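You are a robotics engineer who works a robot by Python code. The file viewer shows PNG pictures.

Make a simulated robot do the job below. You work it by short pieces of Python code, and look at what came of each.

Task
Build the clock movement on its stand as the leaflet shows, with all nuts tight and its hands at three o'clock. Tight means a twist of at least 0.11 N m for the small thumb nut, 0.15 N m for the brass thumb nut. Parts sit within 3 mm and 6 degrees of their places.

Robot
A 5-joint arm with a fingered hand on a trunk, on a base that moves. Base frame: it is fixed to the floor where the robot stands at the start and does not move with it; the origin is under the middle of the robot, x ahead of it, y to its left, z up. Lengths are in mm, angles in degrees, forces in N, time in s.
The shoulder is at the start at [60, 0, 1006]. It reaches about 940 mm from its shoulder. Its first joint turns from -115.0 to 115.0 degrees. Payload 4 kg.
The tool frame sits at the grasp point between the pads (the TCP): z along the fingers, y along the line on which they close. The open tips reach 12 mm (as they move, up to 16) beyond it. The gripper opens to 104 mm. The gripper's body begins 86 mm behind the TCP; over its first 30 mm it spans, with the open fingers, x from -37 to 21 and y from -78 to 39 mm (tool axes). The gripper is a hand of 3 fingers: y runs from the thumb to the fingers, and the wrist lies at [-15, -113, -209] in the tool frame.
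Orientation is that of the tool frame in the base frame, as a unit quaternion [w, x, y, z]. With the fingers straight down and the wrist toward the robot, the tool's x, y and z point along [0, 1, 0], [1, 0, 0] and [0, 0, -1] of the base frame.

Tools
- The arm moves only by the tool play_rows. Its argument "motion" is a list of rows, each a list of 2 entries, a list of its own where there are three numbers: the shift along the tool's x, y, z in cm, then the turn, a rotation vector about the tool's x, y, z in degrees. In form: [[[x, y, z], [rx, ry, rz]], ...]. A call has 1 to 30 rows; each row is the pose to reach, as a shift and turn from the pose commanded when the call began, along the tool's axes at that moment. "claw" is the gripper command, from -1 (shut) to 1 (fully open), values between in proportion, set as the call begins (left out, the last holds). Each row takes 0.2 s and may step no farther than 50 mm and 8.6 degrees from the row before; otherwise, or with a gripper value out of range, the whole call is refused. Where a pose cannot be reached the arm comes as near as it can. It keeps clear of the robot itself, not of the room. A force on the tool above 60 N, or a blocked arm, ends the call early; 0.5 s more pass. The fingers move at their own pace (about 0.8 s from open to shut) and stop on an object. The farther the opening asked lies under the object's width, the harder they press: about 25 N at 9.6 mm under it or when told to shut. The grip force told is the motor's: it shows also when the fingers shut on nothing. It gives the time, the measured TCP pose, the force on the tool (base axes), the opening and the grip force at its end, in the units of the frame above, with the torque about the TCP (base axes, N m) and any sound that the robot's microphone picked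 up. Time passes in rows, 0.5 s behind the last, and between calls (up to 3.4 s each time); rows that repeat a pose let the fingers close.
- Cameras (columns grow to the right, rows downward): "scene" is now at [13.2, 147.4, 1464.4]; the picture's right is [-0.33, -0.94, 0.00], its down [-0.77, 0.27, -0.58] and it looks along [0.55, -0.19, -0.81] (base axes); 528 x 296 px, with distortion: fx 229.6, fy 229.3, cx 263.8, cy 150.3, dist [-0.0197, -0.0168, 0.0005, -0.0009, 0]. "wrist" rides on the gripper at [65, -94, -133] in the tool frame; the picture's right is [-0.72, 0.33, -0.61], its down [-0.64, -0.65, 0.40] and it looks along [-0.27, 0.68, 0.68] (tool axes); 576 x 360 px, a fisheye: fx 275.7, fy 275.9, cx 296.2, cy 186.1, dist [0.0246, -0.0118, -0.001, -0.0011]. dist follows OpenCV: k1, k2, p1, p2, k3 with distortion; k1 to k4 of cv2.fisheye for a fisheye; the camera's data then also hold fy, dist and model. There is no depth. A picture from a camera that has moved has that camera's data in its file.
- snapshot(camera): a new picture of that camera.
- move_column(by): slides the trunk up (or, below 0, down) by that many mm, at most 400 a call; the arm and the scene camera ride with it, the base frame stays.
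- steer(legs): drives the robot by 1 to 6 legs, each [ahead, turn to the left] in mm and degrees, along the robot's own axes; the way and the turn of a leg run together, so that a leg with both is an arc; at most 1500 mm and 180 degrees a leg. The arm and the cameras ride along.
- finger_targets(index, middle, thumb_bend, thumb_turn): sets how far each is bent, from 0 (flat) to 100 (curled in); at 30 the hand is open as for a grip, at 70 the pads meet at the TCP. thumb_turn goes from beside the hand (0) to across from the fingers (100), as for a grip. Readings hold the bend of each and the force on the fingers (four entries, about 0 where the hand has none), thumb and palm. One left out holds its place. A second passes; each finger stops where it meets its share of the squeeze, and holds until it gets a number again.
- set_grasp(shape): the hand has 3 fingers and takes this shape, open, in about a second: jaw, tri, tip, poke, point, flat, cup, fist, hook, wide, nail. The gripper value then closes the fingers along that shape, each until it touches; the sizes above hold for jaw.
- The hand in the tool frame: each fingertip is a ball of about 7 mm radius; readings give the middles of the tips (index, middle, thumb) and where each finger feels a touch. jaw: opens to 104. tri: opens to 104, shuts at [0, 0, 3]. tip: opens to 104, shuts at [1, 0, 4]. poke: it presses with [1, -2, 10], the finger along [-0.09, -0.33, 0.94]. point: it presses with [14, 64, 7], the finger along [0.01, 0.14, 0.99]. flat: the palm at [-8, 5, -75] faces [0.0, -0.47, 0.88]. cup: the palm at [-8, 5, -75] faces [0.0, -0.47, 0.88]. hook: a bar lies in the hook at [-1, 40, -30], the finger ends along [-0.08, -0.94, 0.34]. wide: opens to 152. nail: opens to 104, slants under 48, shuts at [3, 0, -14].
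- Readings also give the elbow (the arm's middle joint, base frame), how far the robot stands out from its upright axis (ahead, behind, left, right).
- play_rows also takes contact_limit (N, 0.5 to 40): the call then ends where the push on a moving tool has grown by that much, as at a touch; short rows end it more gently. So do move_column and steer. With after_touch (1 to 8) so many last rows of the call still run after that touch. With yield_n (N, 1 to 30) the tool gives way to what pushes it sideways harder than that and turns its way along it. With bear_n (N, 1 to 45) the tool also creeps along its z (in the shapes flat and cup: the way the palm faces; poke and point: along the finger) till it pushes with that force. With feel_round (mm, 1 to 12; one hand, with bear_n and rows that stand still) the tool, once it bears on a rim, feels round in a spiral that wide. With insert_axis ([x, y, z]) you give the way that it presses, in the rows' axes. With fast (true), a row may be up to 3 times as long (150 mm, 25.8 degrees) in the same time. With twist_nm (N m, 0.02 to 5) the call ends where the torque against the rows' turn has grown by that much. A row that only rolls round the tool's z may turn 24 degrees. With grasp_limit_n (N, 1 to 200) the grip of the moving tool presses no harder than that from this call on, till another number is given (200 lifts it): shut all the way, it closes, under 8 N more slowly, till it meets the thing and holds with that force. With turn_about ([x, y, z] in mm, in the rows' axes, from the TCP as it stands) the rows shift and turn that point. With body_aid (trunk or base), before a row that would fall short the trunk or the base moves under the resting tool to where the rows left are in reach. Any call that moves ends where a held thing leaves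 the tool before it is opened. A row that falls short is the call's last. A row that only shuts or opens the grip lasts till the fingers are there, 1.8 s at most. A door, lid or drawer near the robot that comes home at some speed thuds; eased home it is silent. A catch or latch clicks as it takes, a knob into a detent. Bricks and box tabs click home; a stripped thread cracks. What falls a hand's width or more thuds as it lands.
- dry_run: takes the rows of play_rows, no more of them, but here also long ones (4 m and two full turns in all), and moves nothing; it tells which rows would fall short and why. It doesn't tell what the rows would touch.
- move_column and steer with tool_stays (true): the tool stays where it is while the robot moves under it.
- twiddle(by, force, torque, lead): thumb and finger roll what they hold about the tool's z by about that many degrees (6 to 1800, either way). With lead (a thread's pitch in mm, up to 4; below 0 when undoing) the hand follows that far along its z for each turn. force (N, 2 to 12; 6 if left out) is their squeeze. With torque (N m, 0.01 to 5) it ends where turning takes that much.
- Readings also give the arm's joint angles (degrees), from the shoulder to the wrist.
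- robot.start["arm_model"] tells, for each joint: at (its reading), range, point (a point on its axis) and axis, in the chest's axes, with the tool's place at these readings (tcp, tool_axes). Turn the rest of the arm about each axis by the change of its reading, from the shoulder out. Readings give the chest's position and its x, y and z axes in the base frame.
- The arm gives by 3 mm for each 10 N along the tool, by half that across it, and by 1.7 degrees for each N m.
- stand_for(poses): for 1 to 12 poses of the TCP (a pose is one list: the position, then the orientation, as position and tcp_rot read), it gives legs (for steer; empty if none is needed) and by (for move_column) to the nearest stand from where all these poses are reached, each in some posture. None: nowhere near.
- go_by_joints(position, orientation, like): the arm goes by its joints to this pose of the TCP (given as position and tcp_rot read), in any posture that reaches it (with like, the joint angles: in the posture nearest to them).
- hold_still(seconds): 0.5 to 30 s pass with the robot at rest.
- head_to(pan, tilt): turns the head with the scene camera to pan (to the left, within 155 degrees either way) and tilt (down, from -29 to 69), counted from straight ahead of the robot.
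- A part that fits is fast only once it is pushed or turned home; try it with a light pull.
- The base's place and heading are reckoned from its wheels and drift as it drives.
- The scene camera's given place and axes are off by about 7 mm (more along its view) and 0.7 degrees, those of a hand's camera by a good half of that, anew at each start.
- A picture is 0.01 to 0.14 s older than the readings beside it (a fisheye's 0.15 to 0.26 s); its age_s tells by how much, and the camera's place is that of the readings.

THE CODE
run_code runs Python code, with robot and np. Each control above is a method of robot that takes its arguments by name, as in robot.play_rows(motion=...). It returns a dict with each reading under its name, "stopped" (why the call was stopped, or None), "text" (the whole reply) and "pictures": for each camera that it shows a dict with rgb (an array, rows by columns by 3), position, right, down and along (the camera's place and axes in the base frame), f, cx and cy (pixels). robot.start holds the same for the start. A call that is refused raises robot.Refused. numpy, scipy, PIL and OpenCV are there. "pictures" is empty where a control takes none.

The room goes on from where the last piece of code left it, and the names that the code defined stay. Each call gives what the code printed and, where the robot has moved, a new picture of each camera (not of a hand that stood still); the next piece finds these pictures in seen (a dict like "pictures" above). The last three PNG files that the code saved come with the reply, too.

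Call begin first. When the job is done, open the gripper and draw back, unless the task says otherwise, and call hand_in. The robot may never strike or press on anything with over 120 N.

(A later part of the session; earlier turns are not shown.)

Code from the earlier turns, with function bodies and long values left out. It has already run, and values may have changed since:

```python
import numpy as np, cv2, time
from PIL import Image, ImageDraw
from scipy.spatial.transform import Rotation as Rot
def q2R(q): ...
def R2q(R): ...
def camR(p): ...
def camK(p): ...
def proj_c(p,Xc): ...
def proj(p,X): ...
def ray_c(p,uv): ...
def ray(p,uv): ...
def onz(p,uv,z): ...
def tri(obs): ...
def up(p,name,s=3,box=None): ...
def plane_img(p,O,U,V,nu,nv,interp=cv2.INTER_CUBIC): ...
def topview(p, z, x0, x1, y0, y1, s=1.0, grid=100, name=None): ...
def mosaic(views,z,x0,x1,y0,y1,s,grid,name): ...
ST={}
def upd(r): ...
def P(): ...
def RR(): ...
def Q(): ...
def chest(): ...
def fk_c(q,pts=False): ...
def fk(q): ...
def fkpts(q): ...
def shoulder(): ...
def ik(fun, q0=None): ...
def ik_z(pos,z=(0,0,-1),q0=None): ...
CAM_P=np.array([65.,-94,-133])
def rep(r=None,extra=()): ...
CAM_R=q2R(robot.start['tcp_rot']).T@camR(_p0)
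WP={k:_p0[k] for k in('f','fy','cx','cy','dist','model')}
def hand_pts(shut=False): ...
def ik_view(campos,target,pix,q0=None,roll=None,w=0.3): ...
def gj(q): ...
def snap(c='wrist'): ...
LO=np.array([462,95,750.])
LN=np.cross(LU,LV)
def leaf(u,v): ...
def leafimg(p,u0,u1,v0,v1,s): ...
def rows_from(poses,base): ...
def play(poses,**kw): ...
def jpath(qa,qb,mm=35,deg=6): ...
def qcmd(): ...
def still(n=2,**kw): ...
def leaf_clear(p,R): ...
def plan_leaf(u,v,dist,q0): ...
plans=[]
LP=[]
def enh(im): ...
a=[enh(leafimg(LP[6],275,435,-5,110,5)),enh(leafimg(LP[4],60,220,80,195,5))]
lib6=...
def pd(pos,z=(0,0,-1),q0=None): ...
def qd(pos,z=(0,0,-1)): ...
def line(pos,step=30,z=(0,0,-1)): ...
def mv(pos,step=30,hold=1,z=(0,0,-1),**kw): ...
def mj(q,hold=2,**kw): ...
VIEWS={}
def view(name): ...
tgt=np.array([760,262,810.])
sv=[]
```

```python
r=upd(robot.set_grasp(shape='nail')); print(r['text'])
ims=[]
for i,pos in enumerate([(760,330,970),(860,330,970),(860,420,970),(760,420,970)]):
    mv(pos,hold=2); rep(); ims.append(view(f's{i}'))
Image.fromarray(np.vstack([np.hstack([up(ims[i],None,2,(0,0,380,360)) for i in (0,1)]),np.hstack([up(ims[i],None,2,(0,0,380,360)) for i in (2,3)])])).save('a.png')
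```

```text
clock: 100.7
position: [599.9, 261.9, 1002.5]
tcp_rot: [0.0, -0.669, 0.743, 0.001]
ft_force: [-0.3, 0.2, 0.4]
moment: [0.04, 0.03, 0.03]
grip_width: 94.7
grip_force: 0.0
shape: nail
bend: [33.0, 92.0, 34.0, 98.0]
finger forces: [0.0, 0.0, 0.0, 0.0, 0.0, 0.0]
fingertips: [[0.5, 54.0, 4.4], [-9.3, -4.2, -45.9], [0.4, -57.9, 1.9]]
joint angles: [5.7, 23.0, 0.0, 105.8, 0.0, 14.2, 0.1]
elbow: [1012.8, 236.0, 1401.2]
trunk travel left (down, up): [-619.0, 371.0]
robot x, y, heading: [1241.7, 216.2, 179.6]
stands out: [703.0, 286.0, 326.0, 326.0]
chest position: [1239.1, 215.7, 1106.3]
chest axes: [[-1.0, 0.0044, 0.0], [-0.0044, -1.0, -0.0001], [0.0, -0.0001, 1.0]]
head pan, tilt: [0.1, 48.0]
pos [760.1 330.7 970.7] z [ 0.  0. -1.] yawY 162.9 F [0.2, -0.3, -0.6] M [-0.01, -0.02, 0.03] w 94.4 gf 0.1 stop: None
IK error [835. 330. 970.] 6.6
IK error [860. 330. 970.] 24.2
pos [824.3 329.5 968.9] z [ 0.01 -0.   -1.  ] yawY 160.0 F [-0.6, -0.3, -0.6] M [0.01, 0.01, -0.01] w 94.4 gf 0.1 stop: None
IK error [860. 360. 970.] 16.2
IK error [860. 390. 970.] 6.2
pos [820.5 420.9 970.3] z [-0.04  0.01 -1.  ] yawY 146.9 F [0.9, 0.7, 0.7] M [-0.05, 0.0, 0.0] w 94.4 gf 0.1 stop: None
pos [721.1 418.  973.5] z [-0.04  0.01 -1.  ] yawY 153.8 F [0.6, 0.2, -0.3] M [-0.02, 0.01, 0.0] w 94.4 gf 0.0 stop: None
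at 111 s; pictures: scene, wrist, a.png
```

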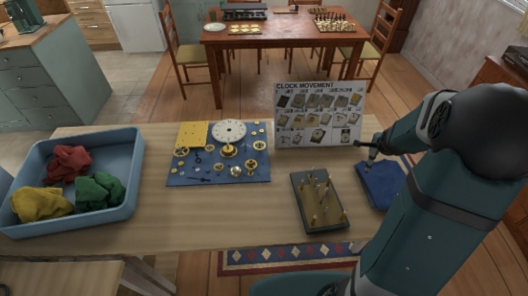

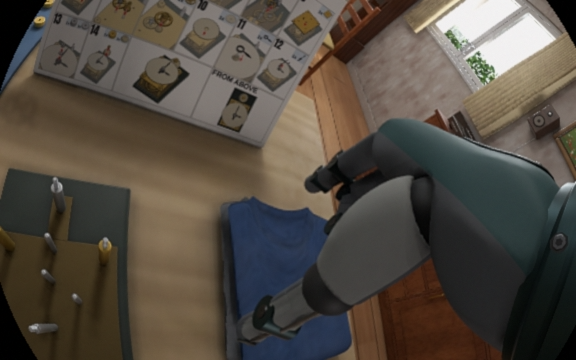

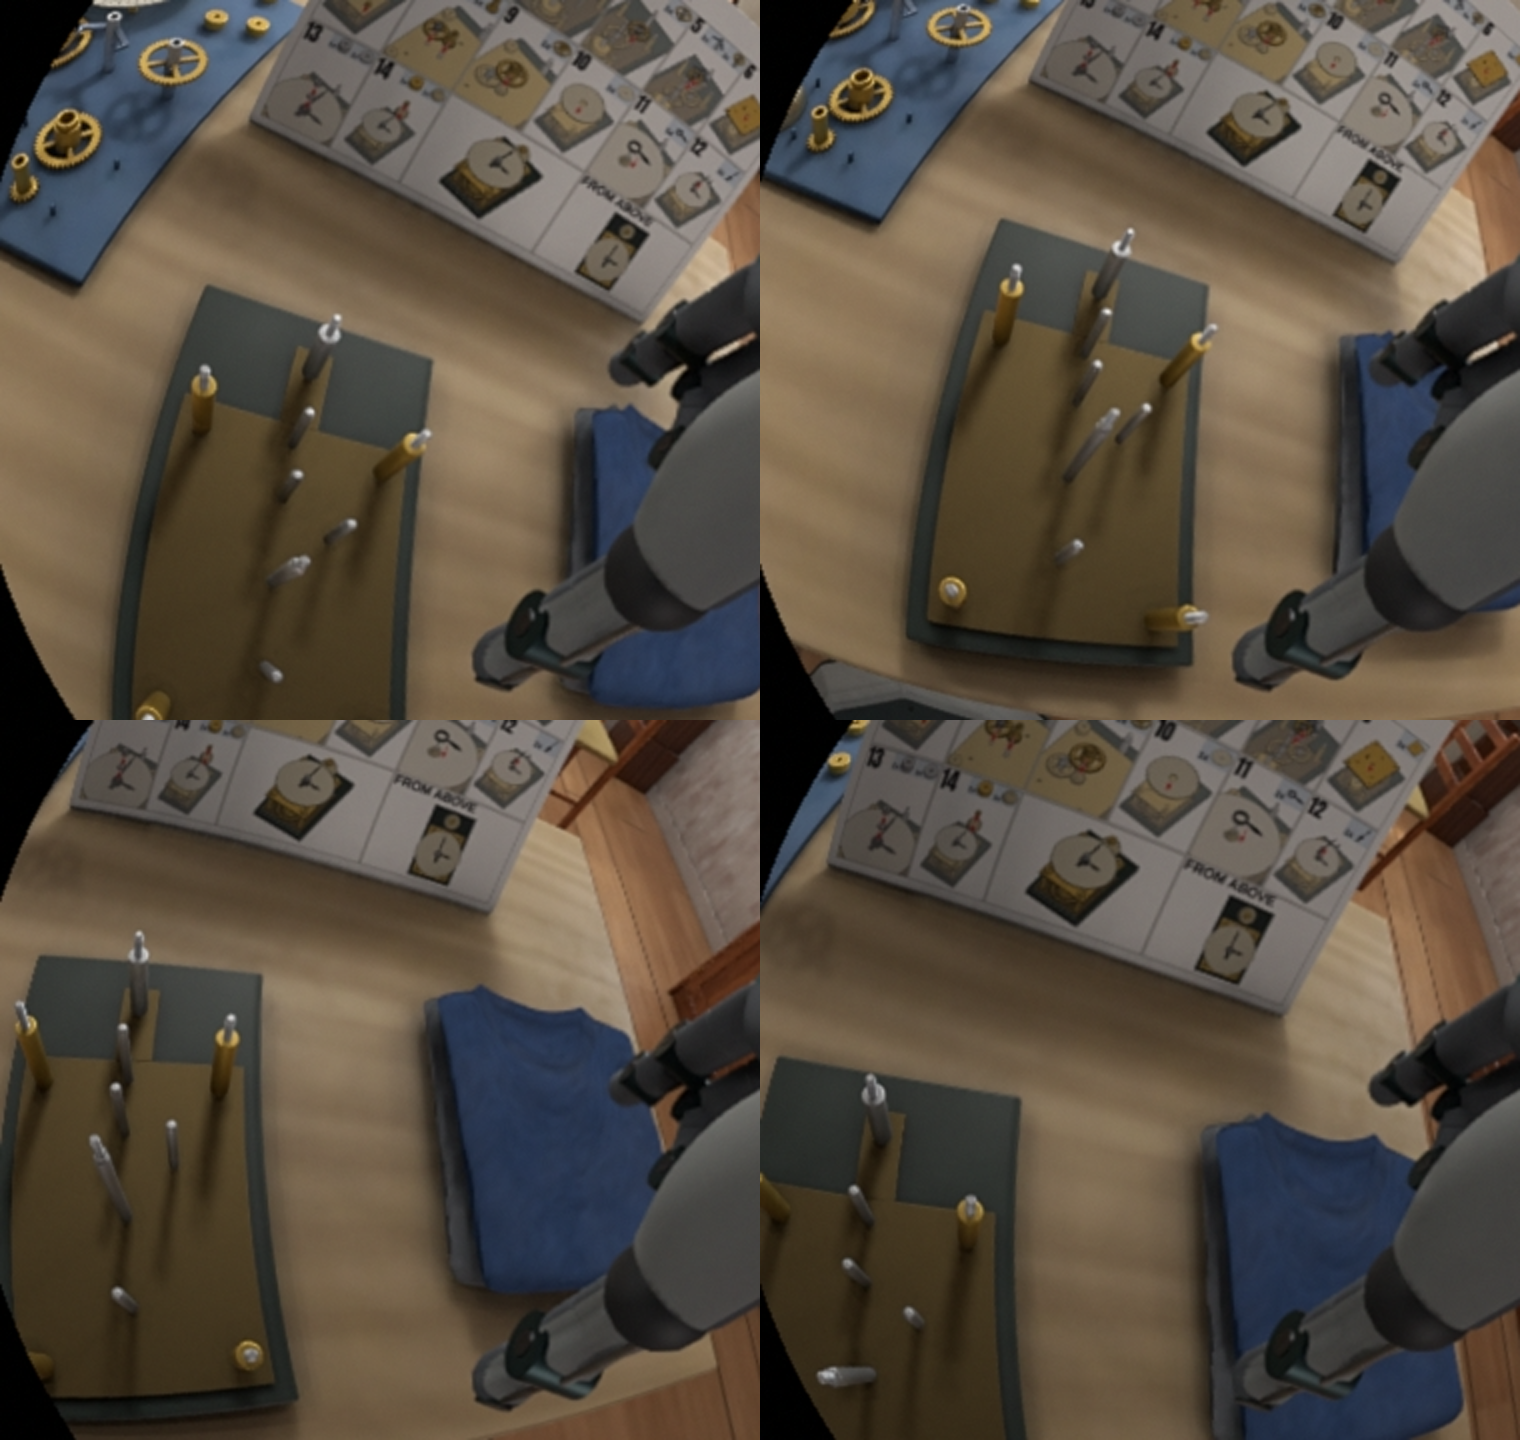

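```python
lib7=r'''
class IKErr(Exception): pass
def pd(pos,z=(0,0,-1),q0=None):
    pos=np.array(pos,float); c,C=chest(); d=C.T@(pos-c)-[60,0,0]
    q,e=ik_z(pos,z,[np.clip(-np.degrees(np.arctan2(d[1],d[0])),-110,110),30,90,20,0] if q0 is None else q0)
    if e>1.0 or q[2]>145.5 or q[2]<6 or q[1]<-17: raise IKErr(f'{pos} {e:.1f} {q}')
    return pos,fk(q)[1]
def play(poses,**kw):
    r=None
    for i in range(0,len(poses),30):
        ch=poses[i:i+30]
        r=upd(robot.play_rows(motion=rows_from(ch,ST['cmd']),**kw))
        extra=[k for k in r if k not in BASEKEYS]
        if extra: print('  extra:',{k:r[k] for k in extra})
        if r['stopped']:
            ST['cmd']=(P(),RR()); ST['cmd_lost']=True; return r
        ST['cmd']=ch[-1]
        if np.linalg.norm(P()-ch[-1][0])>5: print('  OFF from cmd',P()-ch[-1][0])
    return r
BASEKEYS=['stopped', 'text', 'clock', 'position', 'tcp_rot', 'ft_force', 'moment', 'grip_width', 'grip_force', 'shape', 'bend', 'finger forces', 'fingertips', 'joint angles', 'elbow', 'trunk travel left (down, up)', 'robot x, y, heading', 'stands out', 'chest position', 'chest axes', 'head pan, tilt', 'pictures','mean force']
def gd(pos,z=(0,0,-1)):
    q,e=qd(pos,z); pd(pos,z); r=gj(q); ST['cmd_lost']=False; return r
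'''
open('lib7.py','w').write(lib7); exec(lib7)
V=[VIEWS[f's{i}'] for i in range(4)]
off=[(0,0),(760,0),(0,720),(760,720)]
obs={'bell':[(337,318),(1130,232),(139,935),(870,1078)],
'pFL':[(205,370),(1016,268),(21,1005),None],
'pFR':[(428,433),(1213,328),(231,1019),(971,1200)],
'anchor':[(310,411),(1107,313),(122,1028),(853,1190)],
'escape':[(297,475),(1097,365),(116,1087),(848,1265)],
'third':[(352,523),(1147,408),(171,1125),(909,1312)],
'centre':[(305,561),(1114,412),(95,1139),(822,1377)],
'barrel':[(276,677),(1078,545),(118,1293),None],
'pNR':[None,(1203,617),(251,1357),None],
'bFL':[(207,286),(1001,219),(40,957),(779,1057)],
'bFR':[(433,360),(1208,286),(262,974),(1020,1098)],
'plFL':[(186,393),(982,311),None,None],'tongR':[(333,357),(1119,280),(160,990),(905,1114)]}
for k,o in obs.items():
    X,e=tri([(V[i],((o[i][0]-off[i][0])/2-0.25,(o[i][1]-off[i][1])/2-0.25)) for i in range(4) if o[i]]); print(k,X,np.abs(e).max())
```

```text
bell [673.12 247.55 857.42] 1.8
pFL [730.17 201.04 860.3 ] 1.8
pFR [714.35 309.89 864.22] 1.8
anchor [720.51 254.1  844.68] 1.9
escape [752.07 259.42 844.19] 1.1
third [764.48 290.93 845.04] 1.9
centre [797.59 267.66 898.2 ] 1.8
barrel [842.67 275.4  844.14] 1.3
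pNR [864.02 332.32 870.61] 1.2
bFL [647.96 162.39 782.8 ] 1.7
bFR [622.75 321.37 785.87] 0.9
plFL [714.04 182.44 778.14] 0.1
tongR [657.06 257.2  790.52] 1.4
at 111 s; pictures: none, as the robot has not moved
```

```python
gd((720,400,1000)); r=upd(robot.move_column(by=130)); rep(); print(ST['chest position'])
gd((720,330,1000)); rep()
tgt=np.array([750,262,820.])
rng=np.random.default_rng(1)
def safe(p,R):
    H=p+hand_pts(False)@R.T
    return min((H[:,2]-915).min(), ((H-LO)@LN).min()-50)
cands=[]
for k in range(4000):
    q=np.array([rng.uniform(-25,40),rng.uniform(10,70),rng.uniform(60,140),rng.uniform(-40,60),rng.uniform(-150,80)])
    p,R=fk(q)
    if safe(p,R)<0: continue
    c=p+R@CAM_P; Xc=(tgt-c)@(R@CAM_R); dist=np.linalg.norm(Xc)
    uv=proj_c(WP,Xc)[0]
    if dist<330 and 90<uv[0]<260 and 90<uv[1]<270: cands.append((q,c,uv,dist))
print(len(cands))
for c in cands: print(c[0],c[1],c[2],round(c[3]))
```

```text
pos [ 720.7  399.7 1128.7] z [-0. -0. -1.] yawY 156.6 F [0.2, -0.7, -0.2] M [-0.01, -0.01, -0.02] w 94.4 gf 0.1 stop: None
[1238.5, 215.3, 1235.5]
pos [719.5 330.8 999. ] z [-0.  0. -1.] yawY 164.2 F [-0.7, -0.6, -0.2] M [-0.02, 0.04, 0.01] w 94.4 gf 0.0 stop: None
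16
[  -5.15   47.69   87.86   41.08 -118.42] [ 675.14  237.39 1128.67] [170.07  91.6 ] 319
[ -1.54  27.34 127.98 -13.5  -80.99] [ 828.05  225.14 1099.4 ] [ 99.65 140.97] 292
[-12.22  30.22 130.3  -13.9  -79.85] [ 855.99  163.31 1076.27] [ 95.16 236.78] 294
[  1.21  31.63 116.31   1.99 -61.55] [ 785.54  214.14 1113.93] [ 95.72 189.71] 300
[ 11.65  24.56 135.25 -18.41 -30.25] [ 848.48  230.11 1105.59] [131.2  208.31] 304
[  3.82  33.89 106.89  19.13 -72.06] [ 761.67  249.48 1142.78] [129.36 141.98] 323
[  0.42  28.54 122.76  11.77 -64.57] [ 840.8   212.55 1123.47] [202.31 207.29] 321
[ 17.18  31.42 122.4   16.99 -22.74] [ 823.71  261.89 1117.92] [222.64 139.26] 307
[  -8.17   31.31  129.89  -14.47 -100.07] [ 839.28  212.7  1076.44] [117.18 148.65] 276
[  7.05  32.41 135.12 -35.89 -58.25] [ 854.04  240.7  1047.89] [ 99.04 158.59] 251
[  2.38  27.33 135.46 -12.85 -39.78] [ 875.29  187.38 1087.1 ] [205.08 233.17] 304
[ -1.76  39.19 104.99  18.14 -75.99] [ 755.95  214.51 1109.36] [120.48 172.59] 293
[ -2.76  37.16 105.35  17.91 -96.47] [ 744.23  235.74 1125.96] [127.5  106.73] 307
[  0.51  29.62 125.43   8.15 -54.13] [ 852.54  197.59 1108.05] [223.85 223.99] 312
[  1.28  35.83 105.57  20.82 -97.22] [ 750.03  267.21 1137.83] [160.23  97.2 ] 318
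[ -4.78  32.82 130.56 -19.14 -72.23] [ 853.49  194.3  1057.54] [124.96 219.18] 268
at 119 s; pictures: scene, wrist
```

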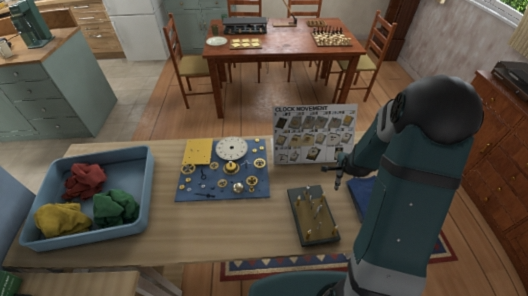

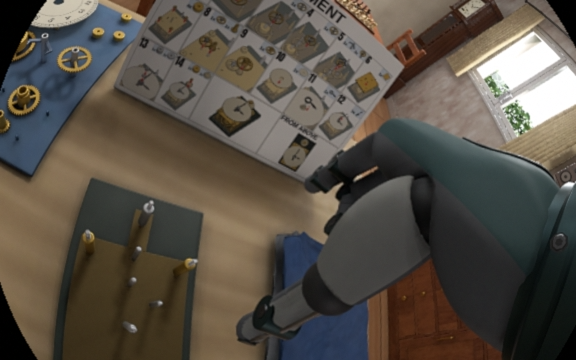

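```python
qs=[qd(p)[0] for p in [(720,330,930),(700,230,930),(780,180,930),(860,200,930),(880,280,930),(860,380,930),(780,400,930),(790,290,930),(800,290,1000)]]
qs+=[cands[i][0] for i in (7,4,13,10,15,8,0,14,5)]
CAL=[]
for i,q in enumerate(qs):
    path=jpath(qcmd(),q); m=min(safe(*x) for x in path)
    if m<-3: print('skip',i,m); continue
    r=play(path+[fk(q)]*3)
    if r['stopped']: print(r['text']); break
    p=view(f'c{i}'); CAL.append(p)
    print(i,P()-ST['cmd'][0],np.degrees(Rot.from_matrix(RR()@ST['cmd'][1].T).as_rotvec()),'cam',ST['cmd'][1].T@(p['position']-ST['cmd'][0]),np.degrees(Rot.from_matrix((ST['cmd'][1]@CAM_R)@camR(p).T).as_rotvec()))
Image.fromarray(np.vstack([np.hstack([CAL[i+j]['rgb'][:,:380] for j in range(4)]) for i in (0,4,8,12)])).save('a.png')
```

```text
extra: {"joints allow a turn about the tool's z of": [0.0, 0.0]}
0 [-0.2  0.2  1.2] [ 0.02  0.16 -0.02] cam [  65.75  -94.   -132.4 ] [-0.02 -0.15 -0.01]
  extra: {"joints allow a turn about the tool's z of": [0.0, 0.0]}
1 [-0.36 -0.5   1.01] [0.   0.17 0.12] cam [  64.46  -93.8  -133.09] [-0.05 -0.08 -0.16]
  extra: {"joints allow a turn about the tool's z of": [0.0, 0.0]}
2 [0.27 0.68 0.66] [-0.11  0.08  0.04] cam [  63.73  -94.52 -133.07] [ 0.07 -0.01 -0.07]
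skip 3 -12.856065571759132
skip 4 -17.81913191880028
  extra: {"joints allow a turn about the tool's z of": [0.0, 0.0]}
5 [-1.2   0.39  1.77] [-0.26 -0.37  0.24] cam [  64.99  -93.52 -133.95] [ 0.29  0.18 -0.2 ]
  extra: {"joints allow a turn about the tool's z of": [0.0, 0.0]}
6 [-0.4   0.26  0.84] [-0.18 -0.12 -0.02] cam [  64.62  -93.58 -132.92] [ 0.12 -0.01 -0.05]
  extra: {"joints allow a turn about the tool's z of": [0.0, 0.0]}
7 [ 0.23 -1.03  0.15] [-0.08  0.08  0.1 ] cam [  64.89  -95.9  -132.86] [ 0.1  -0.08 -0.18]
  extra: {"joints allow a turn about the tool's z of": [0.0, 0.0]}
8 [-0.7  -1.05  0.09] [0.08 0.07 0.37] cam [  64.75  -94.51 -132.4 ] [ 0.11 -0.12 -0.4 ]
  extra: {"joints allow a turn about the tool's z of": [0.0, 0.0]}
9 [-0.5  -0.21  0.26] [-0.07  0.07  0.01] cam [  65.26  -95.3  -132.03] [ 0.09 -0.05 -0.04]
  extra: {"joints allow a turn about the tool's z of": [0.0, 0.0]}
10 [-1.29  1.09 -0.2 ] [-0.21 -0.3  -0.02] cam [  64.03  -93.19 -132.49] [0.23 0.27 0.09]
  extra: {"joints allow a turn about the tool's z of": [0.0, 0.0]}
11 [-0.62  0.24  1.22] [ 0.01 -0.23  0.16] cam [  64.05  -93.83 -132.08] [ 0.05  0.17 -0.12]
  extra: {"joints allow a turn about the tool's z of": [0.0, 0.0]}
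12 [-0.05 -1.04  0.83] [-0.07 -0.06  0.1 ] cam [  64.65  -93.49 -132.07] [ 0.06  0.06 -0.14]
  extra: {"joints allow a turn about the tool's z of": [0.0, 0.0]}
13 [0.13 0.81 0.87] [-0.02 -0.09 -0.07] cam [  64.59  -96.08 -132.56] [0.1  0.08 0.06]
  extra: {"joints allow a turn about the tool's z of": [30.0, 0.0]}
14 [0.98 0.15 0.21] [-0.14  0.25  0.1 ] cam [  66.86  -93.44 -131.84] [ 0.18 -0.23 -0.05]
skip 15 -9.240413040625299
  extra: {"joints allow a turn about the tool's z of": [20.0, 0.0]}
16 [1.39 0.52 1.03] [-0.01 -0.    0.17] cam [  66.22  -95.65 -131.42] [-0.09  0.05 -0.25]
  extra: {"joints allow a turn about the tool's z of": [0.0, 0.0]}
17 [ 0.77 -0.93 -0.16] [-0.1  -0.06  0.13] cam [  66.11  -94.62 -133.71] [ 0.01  0.23 -0.17]
Traceback (most recent call last):
  File "code19", line 11, in <module>
    Image.fromarray(np.vstack([np.hstack([CAL[i+j]['rgb'][:,:380] for j in range(4)]) for i in (0,4,8,12)])).save('a.png')
                                          ~~~^^^^^
IndexError: list index out of range
at 161 s; pictures: scene, wrist
```

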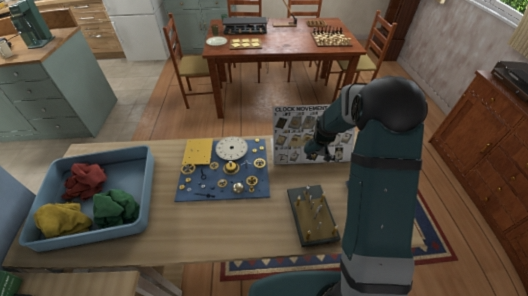

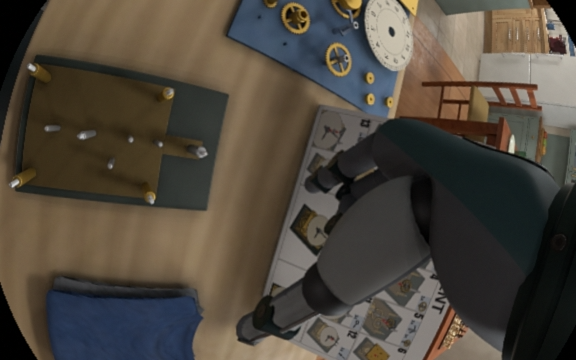

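```python
BASEKEYS.append("joints allow a turn about the tool's z of")
lib8=r'''
BASEKEYS.append("joints allow a turn about the tool's z of")
from scipy.sparse import lil_matrix
def handmask():
    m=np.full((360,576),255,np.uint8)
    cv2.fillPoly(m,[np.array([(295,165),(380,110),(576,110),(576,360),(225,360),(230,315),(295,250)])],0)
    j,i=np.meshgrid(np.arange(576),np.arange(360)); m[np.hypot(j-296,i-186)>290]=0
    return m
def feats(p,s=2):
    g=cv2.cvtColor(p['rgb'],cv2.COLOR_RGB2GRAY); g=cv2.resize(g,None,fx=s,fy=s,interpolation=cv2.INTER_CUBIC)
    g=cv2.createCLAHE(2.0,(6,6)).apply(g)
    kp,d=cv2.SIFT_create(contrastThreshold=0.025,enable_precise_upscale=True).detectAndCompute(g,cv2.resize(handmask(),None,fx=s,fy=s))
    return (np.array([k.pt for k in kp])+0.5)/s-0.5,d
def tracks_of(vs,thr=0.012):
    F=[feats(p) for p in vs]; Rs=[ray(p,f[0]) for p,f in zip(vs,F)]
    par={}
    def find(a):
        while par.setdefault(a,a)!=a: a=par[a]
        return a
    bf=cv2.BFMatcher()
    for i in range(len(vs)):
        for j in range(i+1,len(vs)):
            b=vs[j]['position']-vs[i]['position']; b=b/np.linalg.norm(b)
            for m,n in bf.knnMatch(F[i][1],F[j][1],k=2):
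                if m.distance<0.7*n.distance:
                    r1=Rs[i][m.queryIdx]; r2=Rs[j][m.trainIdx]; nn=np.cross(b,r1); nn/=np.linalg.norm(nn)
                    if abs(nn@r2)<thr*2: par[find((i,m.queryIdx))]=find((j,m.trainIdx))
    G={}
    for a in list(par): G.setdefault(find(a),[]).append(a)
    T=[]
    for g in G.values():
        if len(g)>=3 and len({a[0] for a in g})==len(g):
            o=[(i,F[i][0][k]) for i,k in g]
            X,e=tri([(vs[i],uv) for i,uv in o])
            if np.abs(e).max()<5 and 700<X[2]<1100 and np.linalg.norm(X-vs[o[0][0]]['position'])<750: T.append((X,o))
    return T
'''
open('lib8.py','w').write(lib8); exec(lib8)
T=tracks_of(CAL); print(len(T),sum(len(t[1]) for t in T),np.bincount([i for t in T for i,_ in t[1]]))
def BA(vs,T,he0=None,sp=0.7,sr=0.15,fixhe=False,src='cmd'):
    n=len(vs); oi=np.array([i for t in T for i,_ in t[1]]); oj=np.array([j for j,t in enumerate(T) for _ in t[1]]); ouv=np.array([uv for t in T for _,uv in t[1]])
    Tp=np.array([v[src][0] for v in vs]); TR=np.array([v[src][1] for v in vs])
    def cams(x):
        he=x[:6]; d=x[6:6+6*n].reshape(n,6)
        Rt=Rot.from_rotvec(np.radians(d[:,3:])).as_matrix()@TR
        return Tp+d[:,:3]+Rt@(CAM_P+he[:3]), Rt@(Rot.from_rotvec(np.radians(he[3:])).as_matrix()@CAM_R)
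    def res(x):
        cp,cR=cams(x); X=x[6+6*n:].reshape(-1,3)
        Xc=np.einsum('ki,kij->kj',X[oj]-cp[oi],cR[oi]); e=(proj_c(WP,Xc)-ouv)/0.35
        nn=np.linalg.norm(e,axis=1,keepdims=True)+1e-9; e=e*np.sqrt(2*np.log1p(nn**2/2))/nn
        d=x[6:6+6*n].reshape(n,6)
        return np.r_[e.ravel(),(d/np.array([sp]*3+[sr]*3)).ravel(),x[:6]/(np.array([4,4,4,.5,.5,.5])*(1e-3 if fixhe else 1))]
    x0=np.r_[np.zeros(6+6*n),np.array([t[0] for t in T]).ravel()]
    S=lil_matrix((2*len(oi)+6*n+6,len(x0)),dtype=int)
    for k,(i,j) in enumerate(zip(oi,oj)):
        S[2*k:2*k+2,:6]=1; S[2*k:2*k+2,6+6*i:12+6*i]=1; S[2*k:2*k+2,6+6*n+3*j:9+6*n+3*j]=1
    for k in range(6*n): S[2*len(oi)+k,6+k]=1
    for k in range(6): S[2*len(oi)+6*n+k,k]=1
    from scipy.optimize._numdiff import approx_derivative, group_columns
    from scipy.sparse.linalg import spsolve
    from scipy.sparse import identity
    S=S.tocsr(); g=group_columns(S); x=x0; lam=1e-3; r=res(x)
    for it in range(40):
        J=approx_derivative(res,x,method='2-point',abs_step=1e-5,sparsity=(S,g)); H=(J.T@J).tocsc()
        dx=spsolve(H+lam*identity(len(x),format='csc'),-J.T@r); rn=res(x+dx)
        if rn@rn<r@r:
            imp=r@r-rn@rn; x=x+dx; r=rn; lam/=3
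            if imp<0.01: break
        else: lam*=10
    cp,cR=cams(x); X=x[6+6*n:].reshape(-1,3); e=proj_c(WP,np.einsum('ki,kij->kj',X[oj]-cp[oi],cR[oi]))-ouv
    print('cost',round(r@r,1),'median px',np.median(np.linalg.norm(e,axis=1)).round(3))
    return x[:6],x[6:6+6*n].reshape(n,6),X,cp,cR
t0=time.time()
he,d,X,cp,cR=BA(CAL,T); print(he); print(d); print(time.time()-t0)
he2,d2,*_=BA(CAL,T,src='tcp'); print(he2,d.std(0),d2.std(0))
```

```text
1151 4824 [505 519 392 112 222 609 722 313 467 155 240 150 231  85 102]
cost 3500.5 median px 0.149
[0.19 3.22 2.91 0.57 0.01 0.19]
[[-0.11  0.31  0.78  0.07  0.21 -0.09]
 [-0.34 -0.18  0.77 -0.01  0.05  0.04]
 [ 0.24  0.21 -0.17 -0.04 -0.06 -0.01]
 [-0.23 -0.68  0.07 -0.08 -0.15  0.02]
 [-0.08  0.9   0.14 -0.03  0.02 -0.07]
 [ 1.34 -0.8   0.36  0.01  0.1   0.04]
 [ 0.14 -0.59 -0.1   0.14  0.07  0.24]
 [ 0.31  0.11  0.09  0.09  0.04 -0.04]
 [-0.41  0.42 -0.28 -0.16 -0.18 -0.14]
 [-0.38  0.66 -0.14  0.03 -0.14 -0.02]
 [-0.02 -0.18 -0.14  0.01 -0.05  0.01]
 [-0.51  0.51 -0.13 -0.05 -0.01 -0.08]
 [-0.1  -0.55 -0.73 -0.15  0.3  -0.02]
 [ 0.33  0.41 -0.58  0.01 -0.06  0.12]
 [-0.19 -0.55  0.06  0.05 -0.06  0.09]]
23.410853624343872
cost 3471.0 median px 0.148
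[-0.34  3.44  3.77  0.53  0.05  0.3 ] [0.44 0.52 0.4  0.08 0.13 0.09] [0.35 0.36 0.52 0.05 0.06 0.05]
at 161 s; pictures: none, as the robot has not moved
```

```python
HE=(he+he2)/2
lib9=r'''
HE=np.array(%s)
CP=CAM_P+HE[:3]; CR=Rot.from_rotvec(np.radians(HE[3:])).as_matrix()@CAM_R
def setcam(p,c,R):
    p['position']=np.array(c); p['right'],p['down'],p['along']=R[:,0].copy(),R[:,1].copy(),R[:,2].copy(); return p
def toolpose():
    p,R=P(),RR()
    if not ST.get('cmd_lost') and np.linalg.norm(p-ST['cmd'][0])<3:
        pc,Rc=ST['cmd']; return (p+pc)/2, Rot.from_rotvec(0.35*Rot.from_matrix(Rc@R.T).as_rotvec()).as_matrix()@R
    return p,R
def view(name=None,n=1):
    p=dict(snap())
    if n>1: p['rgb']=np.mean([p['rgb']]+[snap()['rgb'] for i in range(n-1)],0).round().astype(np.uint8)
    p['cmd']=ST['cmd']; p['tcp']=(P(),RR()); p['tool']=toolpose(); p['base']=ST['robot x, y, heading']
    setcam(p,p['tool'][0]+p['tool'][1]@CP,p['tool'][1]@CR)
    if name: VIEWS[name]=p
    return p
def sideimg(p,X,w,z0,z1,s=8,ticks=True):
    d=np.array(X[:2])-p['position'][:2]; d/=np.linalg.norm(d); U=np.array([d[1],-d[0],0])
    im=plane_img(p,np.array([X[0],X[1],z1])-U*w,U/s,[0,0,-1/s],int(2*w*s)+1,int((z1-z0)*s)+1).copy()
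    if ticks:
        for z in range(int(np.ceil(z0/5)*5),int(z1),5):
            v=int(round((z1-z)*s)); cv2.line(im,(0,v),(6 if z%%10 else 12,v),(255,255,0),1)
            if z%%10==0: cv2.putText(im,str(z),(0,v-2),0,0.35,(255,255,0),1)
            cv2.circle(im,(int(w*s),v),1,(255,0,0),-1)
    return im
def gain(im,g=1.4): return np.clip(255*(im/255.)**(1/g),0,255).astype(np.uint8)
def save(im,name='a.png'): Image.fromarray(im).save(name)
''' % str([round(float(x),3) for x in HE])
open('lib9.py','w').write(lib9); exec(lib9)
for p,c,R in zip(CAL,cp,cR): setcam(p,c,R)
MAPX=X; MAPT=T
for i,p in enumerate(CAL): print(i,p['position'])
S0={'bell':(673,247.5),'pFL':(730,201),'pFR':(714.3,310),'anchor':(720.5,254),'escape':(752,259.4),'third':(764.5,291),'centre':(797.6,267.7),'barrel':(842.7,275.4),'pNR':(864,332.3),'pNL':(880,223)}
rows=[]
for vi in (3,2):
    rows.append(np.hstack([sideimg(CAL[vi],xy,13,765,910,5) for xy in S0.values()]))
save(gain(np.vstack(rows)))
```

```text
0 [ 789.77  242.57 1060.52]
1 [ 786.27  159.27 1060.61]
2 [ 874.14  119.52 1059.88]
3 [ 899.82  281.18 1059.25]
4 [ 831.5   302.06 1060.25]
5 [ 865.58  205.2  1060.34]
6 [ 873.91  204.84 1129.7 ]
7 [ 822.88  261.59 1113.91]
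8 [ 844.25  230.74 1102.75]
9 [ 850.24  197.3  1104.13]
10 [ 872.59  186.57 1083.56]
11 [ 850.55  193.66 1054.08]
12 [ 837.76  211.21 1071.18]
13 [ 749.19  266.98 1133.21]
14 [ 759.64  248.34 1138.84]
at 161 s; pictures: a.png
```

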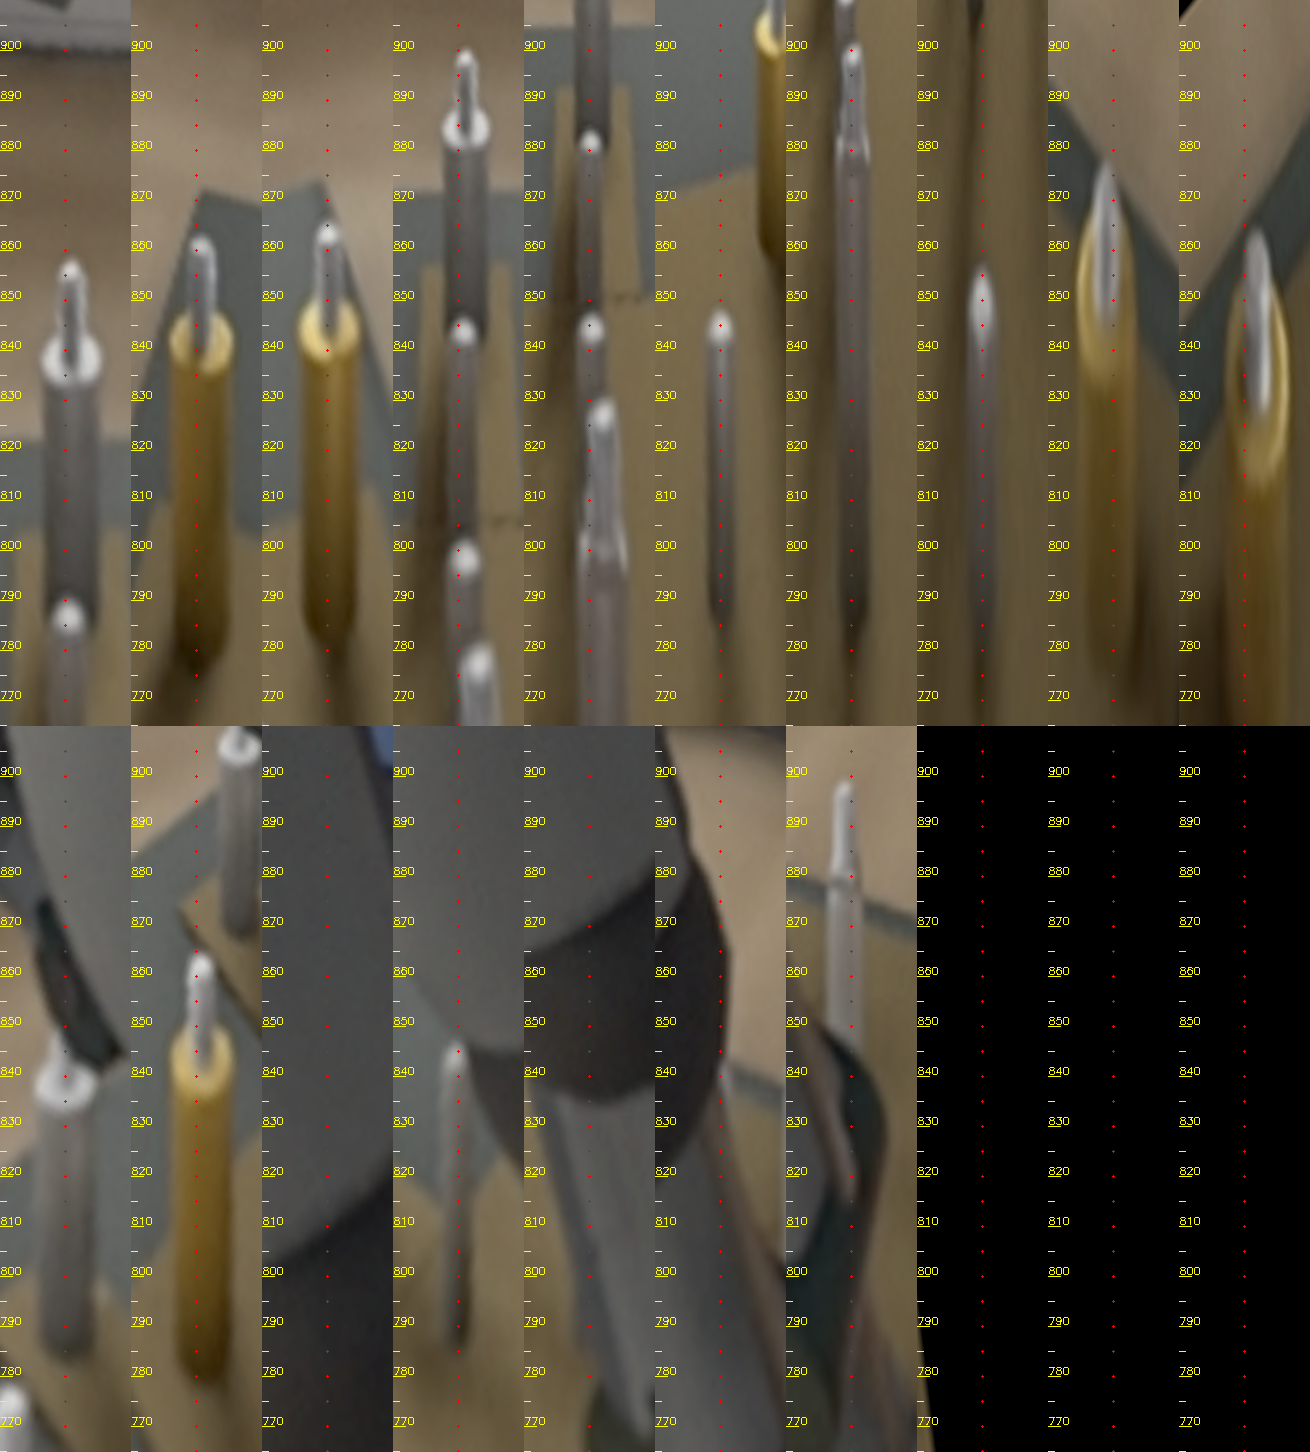

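```python
lib10=r'''
def wrap(a): return (a+180)%360-180
def resync():
    # set the commanded pose anew, tool down, where the tool stands
    return gd(P())
def drive(legs,**kw):
    r=upd(robot.steer(legs=[[float(a),float(b)] for a,b in legs],**kw)); ST['cmd']=(P(),RR()); ST['cmd_lost']=True
    if r['stopped']: print('STEER stopped',r['stopped'])
    upd(robot.hold_still(seconds=0.6)); ST['cmd']=(P(),RR())
    print('base',ST['robot x, y, heading'],'shoulder',shoulder()); return r
def col(z,**kw):
    by=z-shoulder()[2]
    if abs(by)<3: return
    r=upd(robot.move_column(by=float(by),**kw)); ST['cmd']=(P(),RR()); ST['cmd_lost']=True
    if r['stopped']: print('COL stopped',r['stopped'])
    return r
'''
open('lib10.py','w').write(lib10); exec(lib10)
gd((760,216,1050))
drive([[-100,0],[0,50],[282,0],[0,-50]])
r=upd(robot.head_to(pan=0,tilt=58))
```

```text
base [1156.7, -1.3, -179.1] shoulder [1097.6    -3.32 1230.3 ]
at 175 s; pictures: scene, wrist
```

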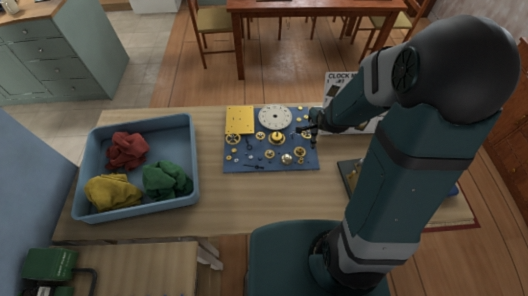

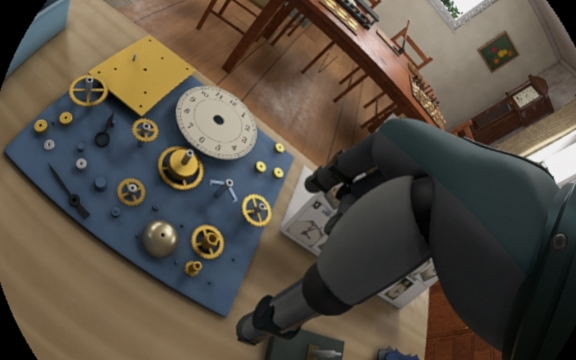

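```python
col(1150); gd((680,-20,960))
MV=[]
for i,pos in enumerate([(680,40,880),(680,-100,880),(680,-240,880),(560,-260,880),(560,-130,880),(560,20,880),(440,10,880),(440,-120,880),(460,-250,880)]):
    r=mv(pos,hold=3)
    if r['stopped']: print(r['text']); break
    MV.append(view(f'm{i}'))
rep()
save(np.hstack([up(MV[i],None,2,(0,0,390,360)) for i in (0,1)]),'a.png')
save(np.hstack([up(MV[i],None,2,(0,0,390,360)) for i in (2,3)]),'b.png')
save(np.hstack([up(MV[i],None,2,(0,0,390,360)) for i in (4,5)]),'c.png')
```

```text
pos [ 461.3 -249.2  879.6] z [ 0.  0. -1.] yawY -160.2 F [0.0, -0.8, -0.1] M [0.01, -0.02, 0.06] w 94.4 gf 0.2 stop: None
at 205 s; pictures: scene, wrist, a.png, b.png, c.png
```

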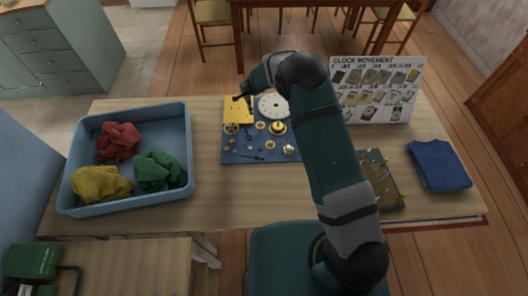

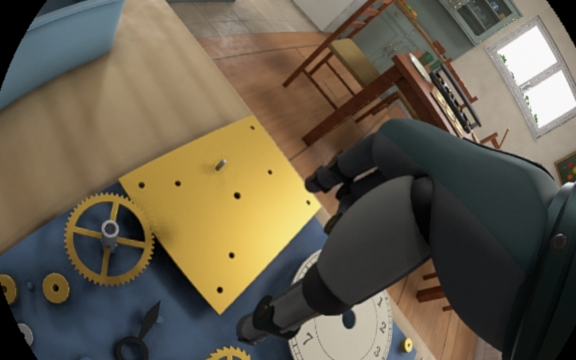

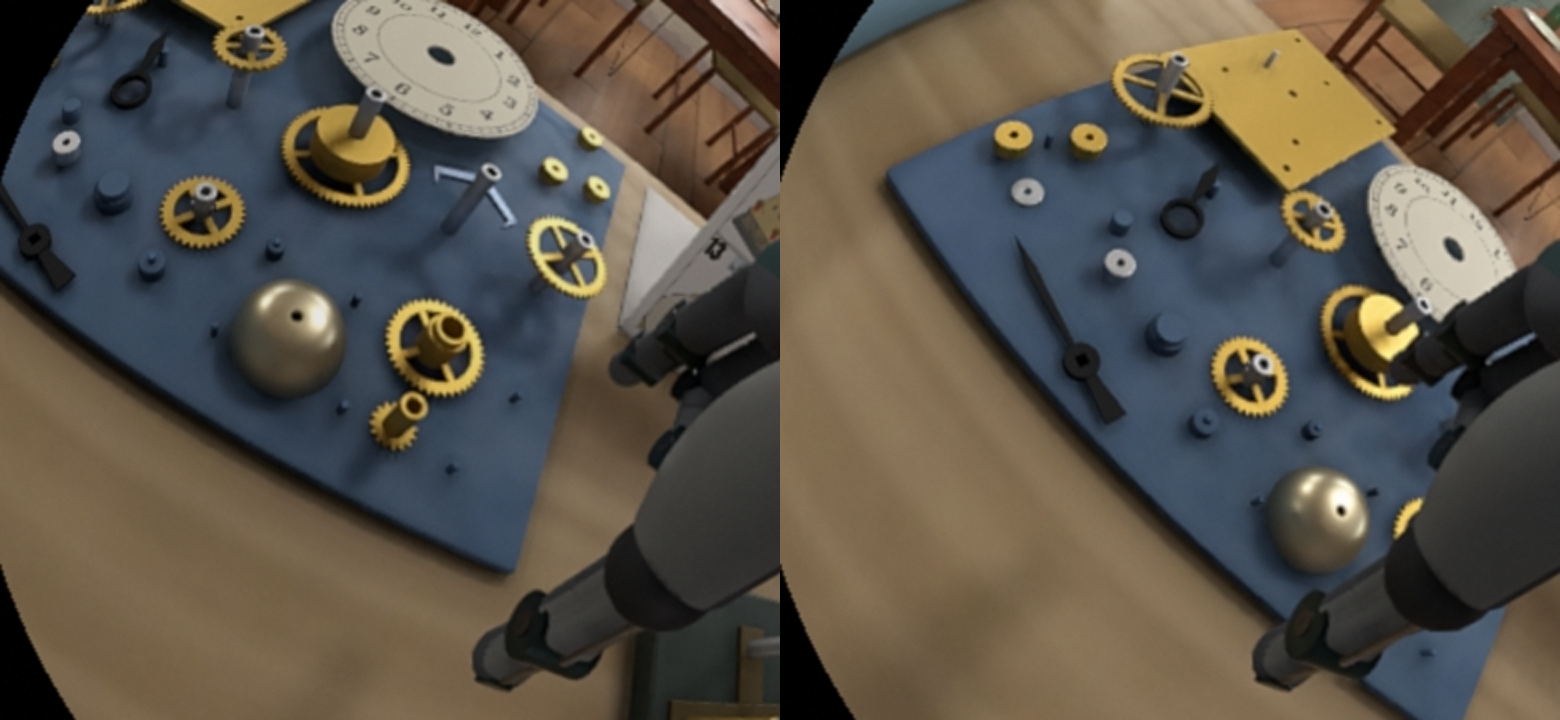

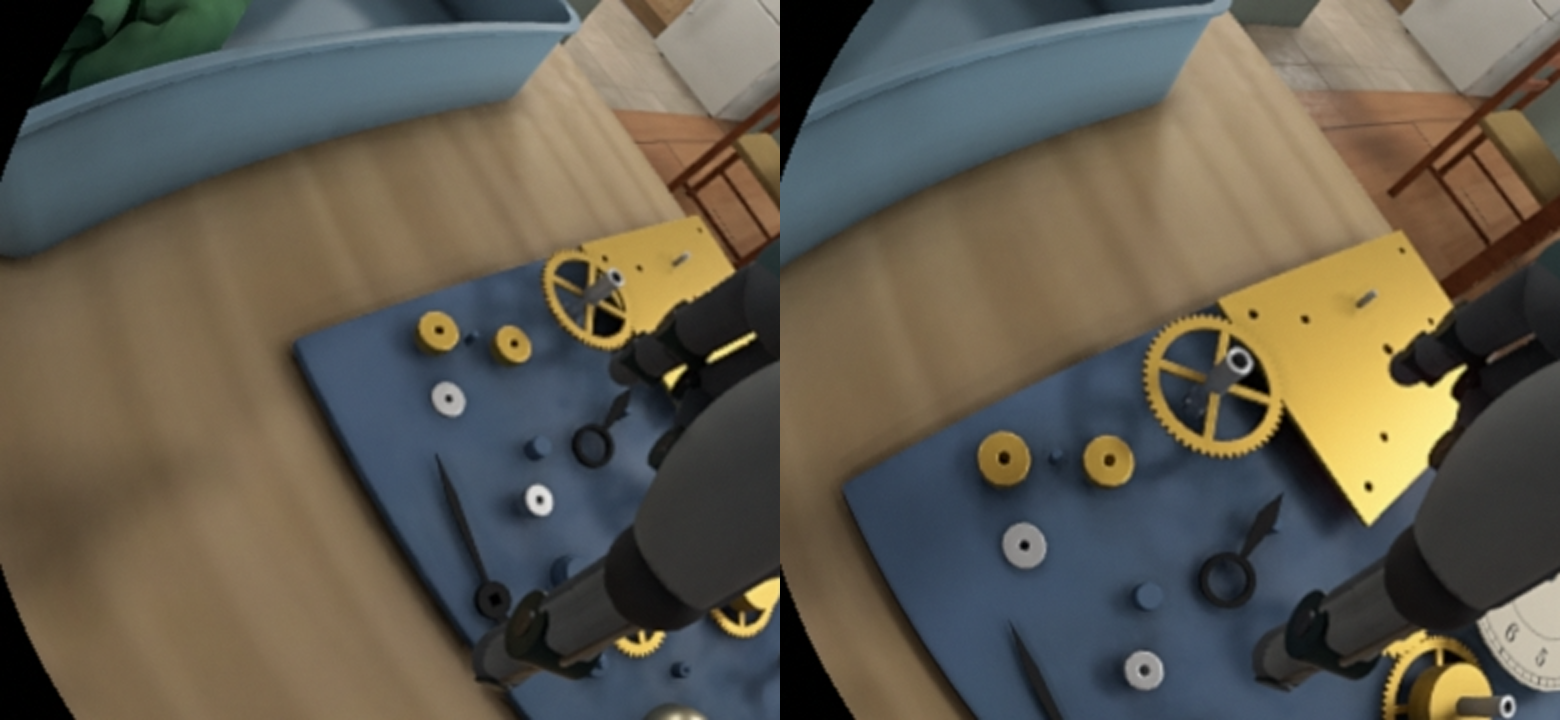

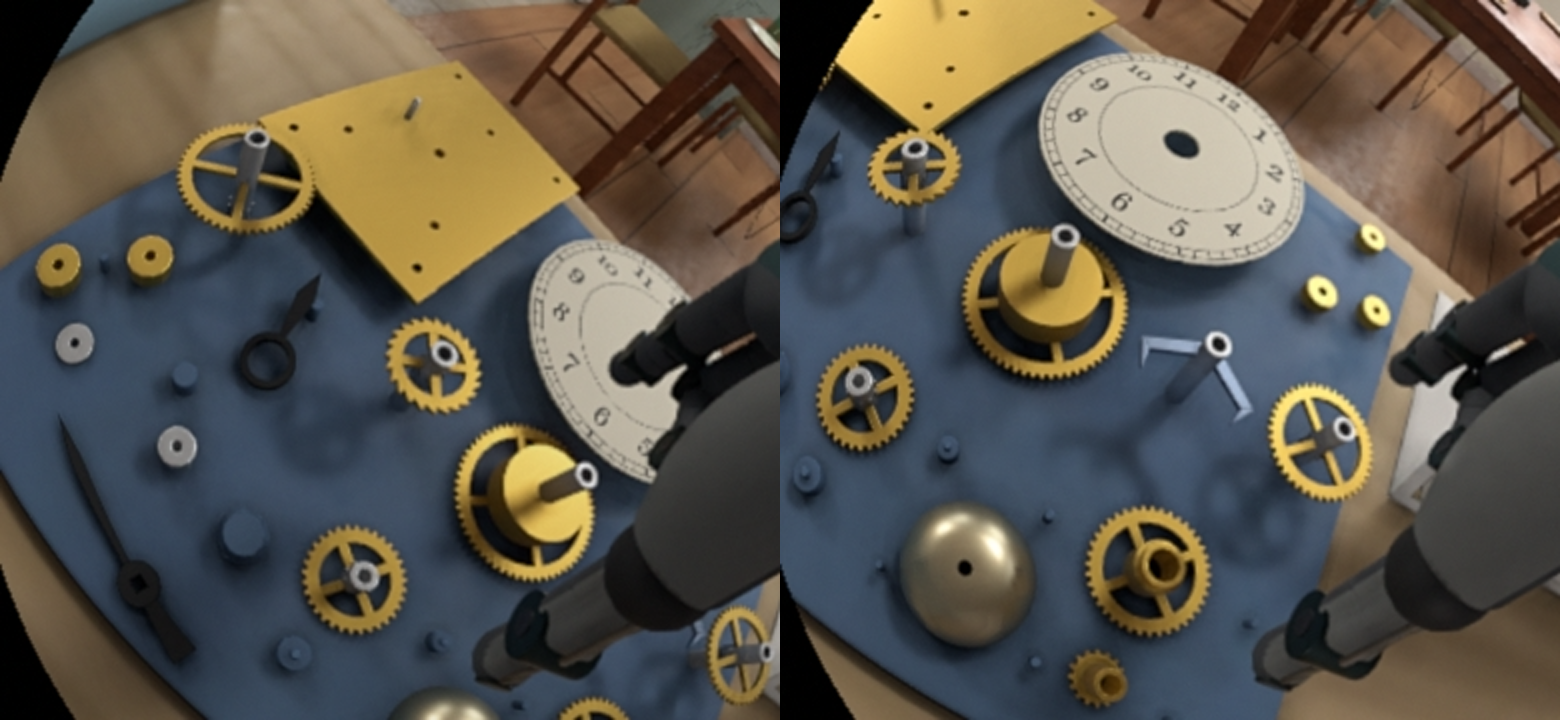

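```python
T=tracks_of(MV); print(len(T),np.bincount([i for t in T for i,_ in t[1]]))
_cp,_cr=CAM_P,CAM_R; CAM_P,CAM_R=CP,CR
h_,d_,X_,cp,cR=BA(MV,T,fixhe=True,src='tool',sp=0.5,sr=0.1); print(d_)
for p,c,R in zip(MV,cp,cR): setcam(p,c,R)
def c2(u,v,right=False): return ((u-(780 if right else 0)+.5)/2-.5,(v+.5)/2-.5)
obs={'barrel':{0:c2(376,93),1:c2(1423,303,1),3:c2(1507,706,1),4:c2(587,475),5:c2(1065,237,1)},
'centre':{1:c2(1180,61,1),2:c2(615,277),3:c2(1240,360,1),4:c2(257,138)},
'third':{0:c2(587,240),5:c2(1345,429,1),4:c2(767,652)},
'escape':{0:c2(255,33),1:c2(1326,210,1),4:c2(445,353),5:c2(915,148,1)},
'anchor':{0:c2(491,172),5:c2(1218,344,1)},
'minw':{0:c2(206,192),1:c2(1263,364,1),4:c2(365,575),5:c2(859,380,1)},
'cannon':{0:c2(414,406),5:c2(1110,685,1)},
'hourw':{0:c2(451,327),5:c2(1163,569,1)},
'bell':{0:c2(297,316),1:c2(1341,510,1),5:c2(965,568,1)},
'snut':{0:c2(66,142),1:c2(1120,263,1),2:c2(540,499),3:c2(1144,670,1),4:c2(177,446)},
'washer':{1:c2(1028,191,1),2:c2(449,399),3:c2(1024,546,1),4:c2(74,342)},
'n1':{1:c2(1014,134,1),2:c2(439,330),3:c2(1004,458,1),4:c2(58,263)},
'n2':{1:c2(1089,138,1),2:c2(514,343),3:c2(1109,460,1),4:c2(150,255)},
'n3':{0:c2(555,170),5:c2(1323,291,1)},'n4':{0:c2(598,187),5:c2(1376,310,1)},'n5':{0:c2(592,136),5:c2(1372,237,1)},
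'hhand':{0:c2(131,90),1:c2(1182,217,1),2:c2(593,445),3:c2(1227,579,1),4:c2(267,360)},
'hhtip':{1:c2(1218,163,1),3:c2(1283,493,1),4:c2(320,274),5:c2(837,131,1)},
'mhand':{0:c2(35,240),1:c2(1082,360,1),2:c2(494,599),4:c2(139,583)},
'mhtip':{1:c2(1017,236,1),2:c2(437,454),3:c2(1011,621,1),4:c2(61,415)},
'dial':{0:c2(440,55),1:c2(1453,248,1),5:c2(1182,144,1)},
'plC':{1:c2(1293,93,1),3:c2(1387,349,1),4:c2(440,153),5:c2(963,13,1)},
'plNR':{1:c2(1286,168,1),3:c2(1368,486,1),4:c2(417,268),5:c2(928,105,1)},
'plNL':{2:c2(605,259),3:c2(1253,314,1),4:c2(294,127)},
'plFL':{1:c2(1297,38,1),2:c2(699,231),3:c2(1402,250,1),4:c2(457,76)},
'plFR':{1:c2(1378,123,1),4:c2(557,180),5:c2(1091,13,1)},
'stud':{1:c2(1277,52,1),2:c2(687,256),3:c2(1374,294,1),4:c2(417,100)},
'matNL':{1:c2(887,174,1),2:c2(293,345),3:c2(843,487,1)},
}
PT={}
for k,o in obs.items():
    X,e=tri([(MV[i],uv) for i,uv in o.items()]); PT[k]=X; print(k,X,np.abs(e).max())
print(np.histogram(X_[:,2],bins=np.arange(740,800,2)))
```

```text
22 [ 6 12  3  5 15  8  6  8  5]
cost 129.6 median px 0.167
[[ 0.02  0.53 -0.15  0.06 -0.05 -0.04]
 [-0.43 -0.08  0.43 -0.03  0.09 -0.05]
 [ 0.11 -0.48 -0.01 -0.03 -0.01  0.03]
 [-0.    0.16  0.16 -0.01  0.05 -0.02]
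 [ 0.42  0.27 -0.68  0.09 -0.06  0.13]
 [-0.23  0.15  0.31 -0.02  0.04 -0.04]
 [ 0.45 -0.39 -0.24  0.   -0.05 -0.  ]
 [-0.19 -0.29  0.14 -0.04  0.02 -0.02]
 [-0.14  0.11  0.04 -0.    0.01 -0.02]]
barrel [ 513.88 -112.34  822.82] 1.6
centre [ 534.68 -322.07  821.69] 0.7
third [506.81  33.37 824.36] 1.0
escape [ 528.17 -191.13  822.36] 1.5
anchor [508.93 -34.03 821.3 ] 0.0
minw [ 604.59 -146.8   786.34] 0.9
cannon [644.74  -4.03 801.64] 0.0
hourw [595.05  -5.02 798.09] 0.9
bell [634.73 -68.8  793.  ] 1.3
snut [ 627.96 -233.94  780.46] 1.0
washer [ 641.69 -300.55  773.47] 0.8
n1 [ 633.13 -334.43  781.93] 0.6
n2 [ 592.28 -314.61  780.96] 0.5
n3 [391.38   5.71 773.02] 0.5
n4 [378.46  42.16 778.04] 0.5
n5 [319.43  16.54 779.  ] 0.1
hhand [ 570.71 -243.36  773.47] 1.1
hhtip [ 528.22 -262.64  785.15] 0.7
mhand [ 674.63 -204.01  773.46] 1.3
mhtip [ 662.47 -277.65  773.19] 1.6
dial [ 386.95 -120.3   790.77] 0.6
plC [ 408.87 -299.04  786.51] 0.7
plNR [ 480.54 -239.89  786.18] 0.5
plNL [ 487.31 -349.32  787.17] 0.3
plFL [ 341.29 -357.15  789.21] 0.7
plFR [ 330.87 -247.88  786.63] 0.5
stud [ 412.67 -330.81  803.83] 0.5
matNL [ 702.52 -356.33  764.77] 1.5
(array([0, 0, 0, 0, 0, 0, 0, 0, 0, 0, 0, 0, 0, 1, 0, 1, 4, 2, 0, 1, 0, 1, 0, 3, 0, 1, 2, 3, 0]), array([740, 742, 744, 746, 748, 750, 752, 754, 756, 758, 760, 762, 764, 766, 768, 770, 772, 774, 776, 778, 780, 782, 784, 786, 788, 790, 792, 794, 796, 798]))
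at 205 s; pictures: none, as the robot has not moved
```

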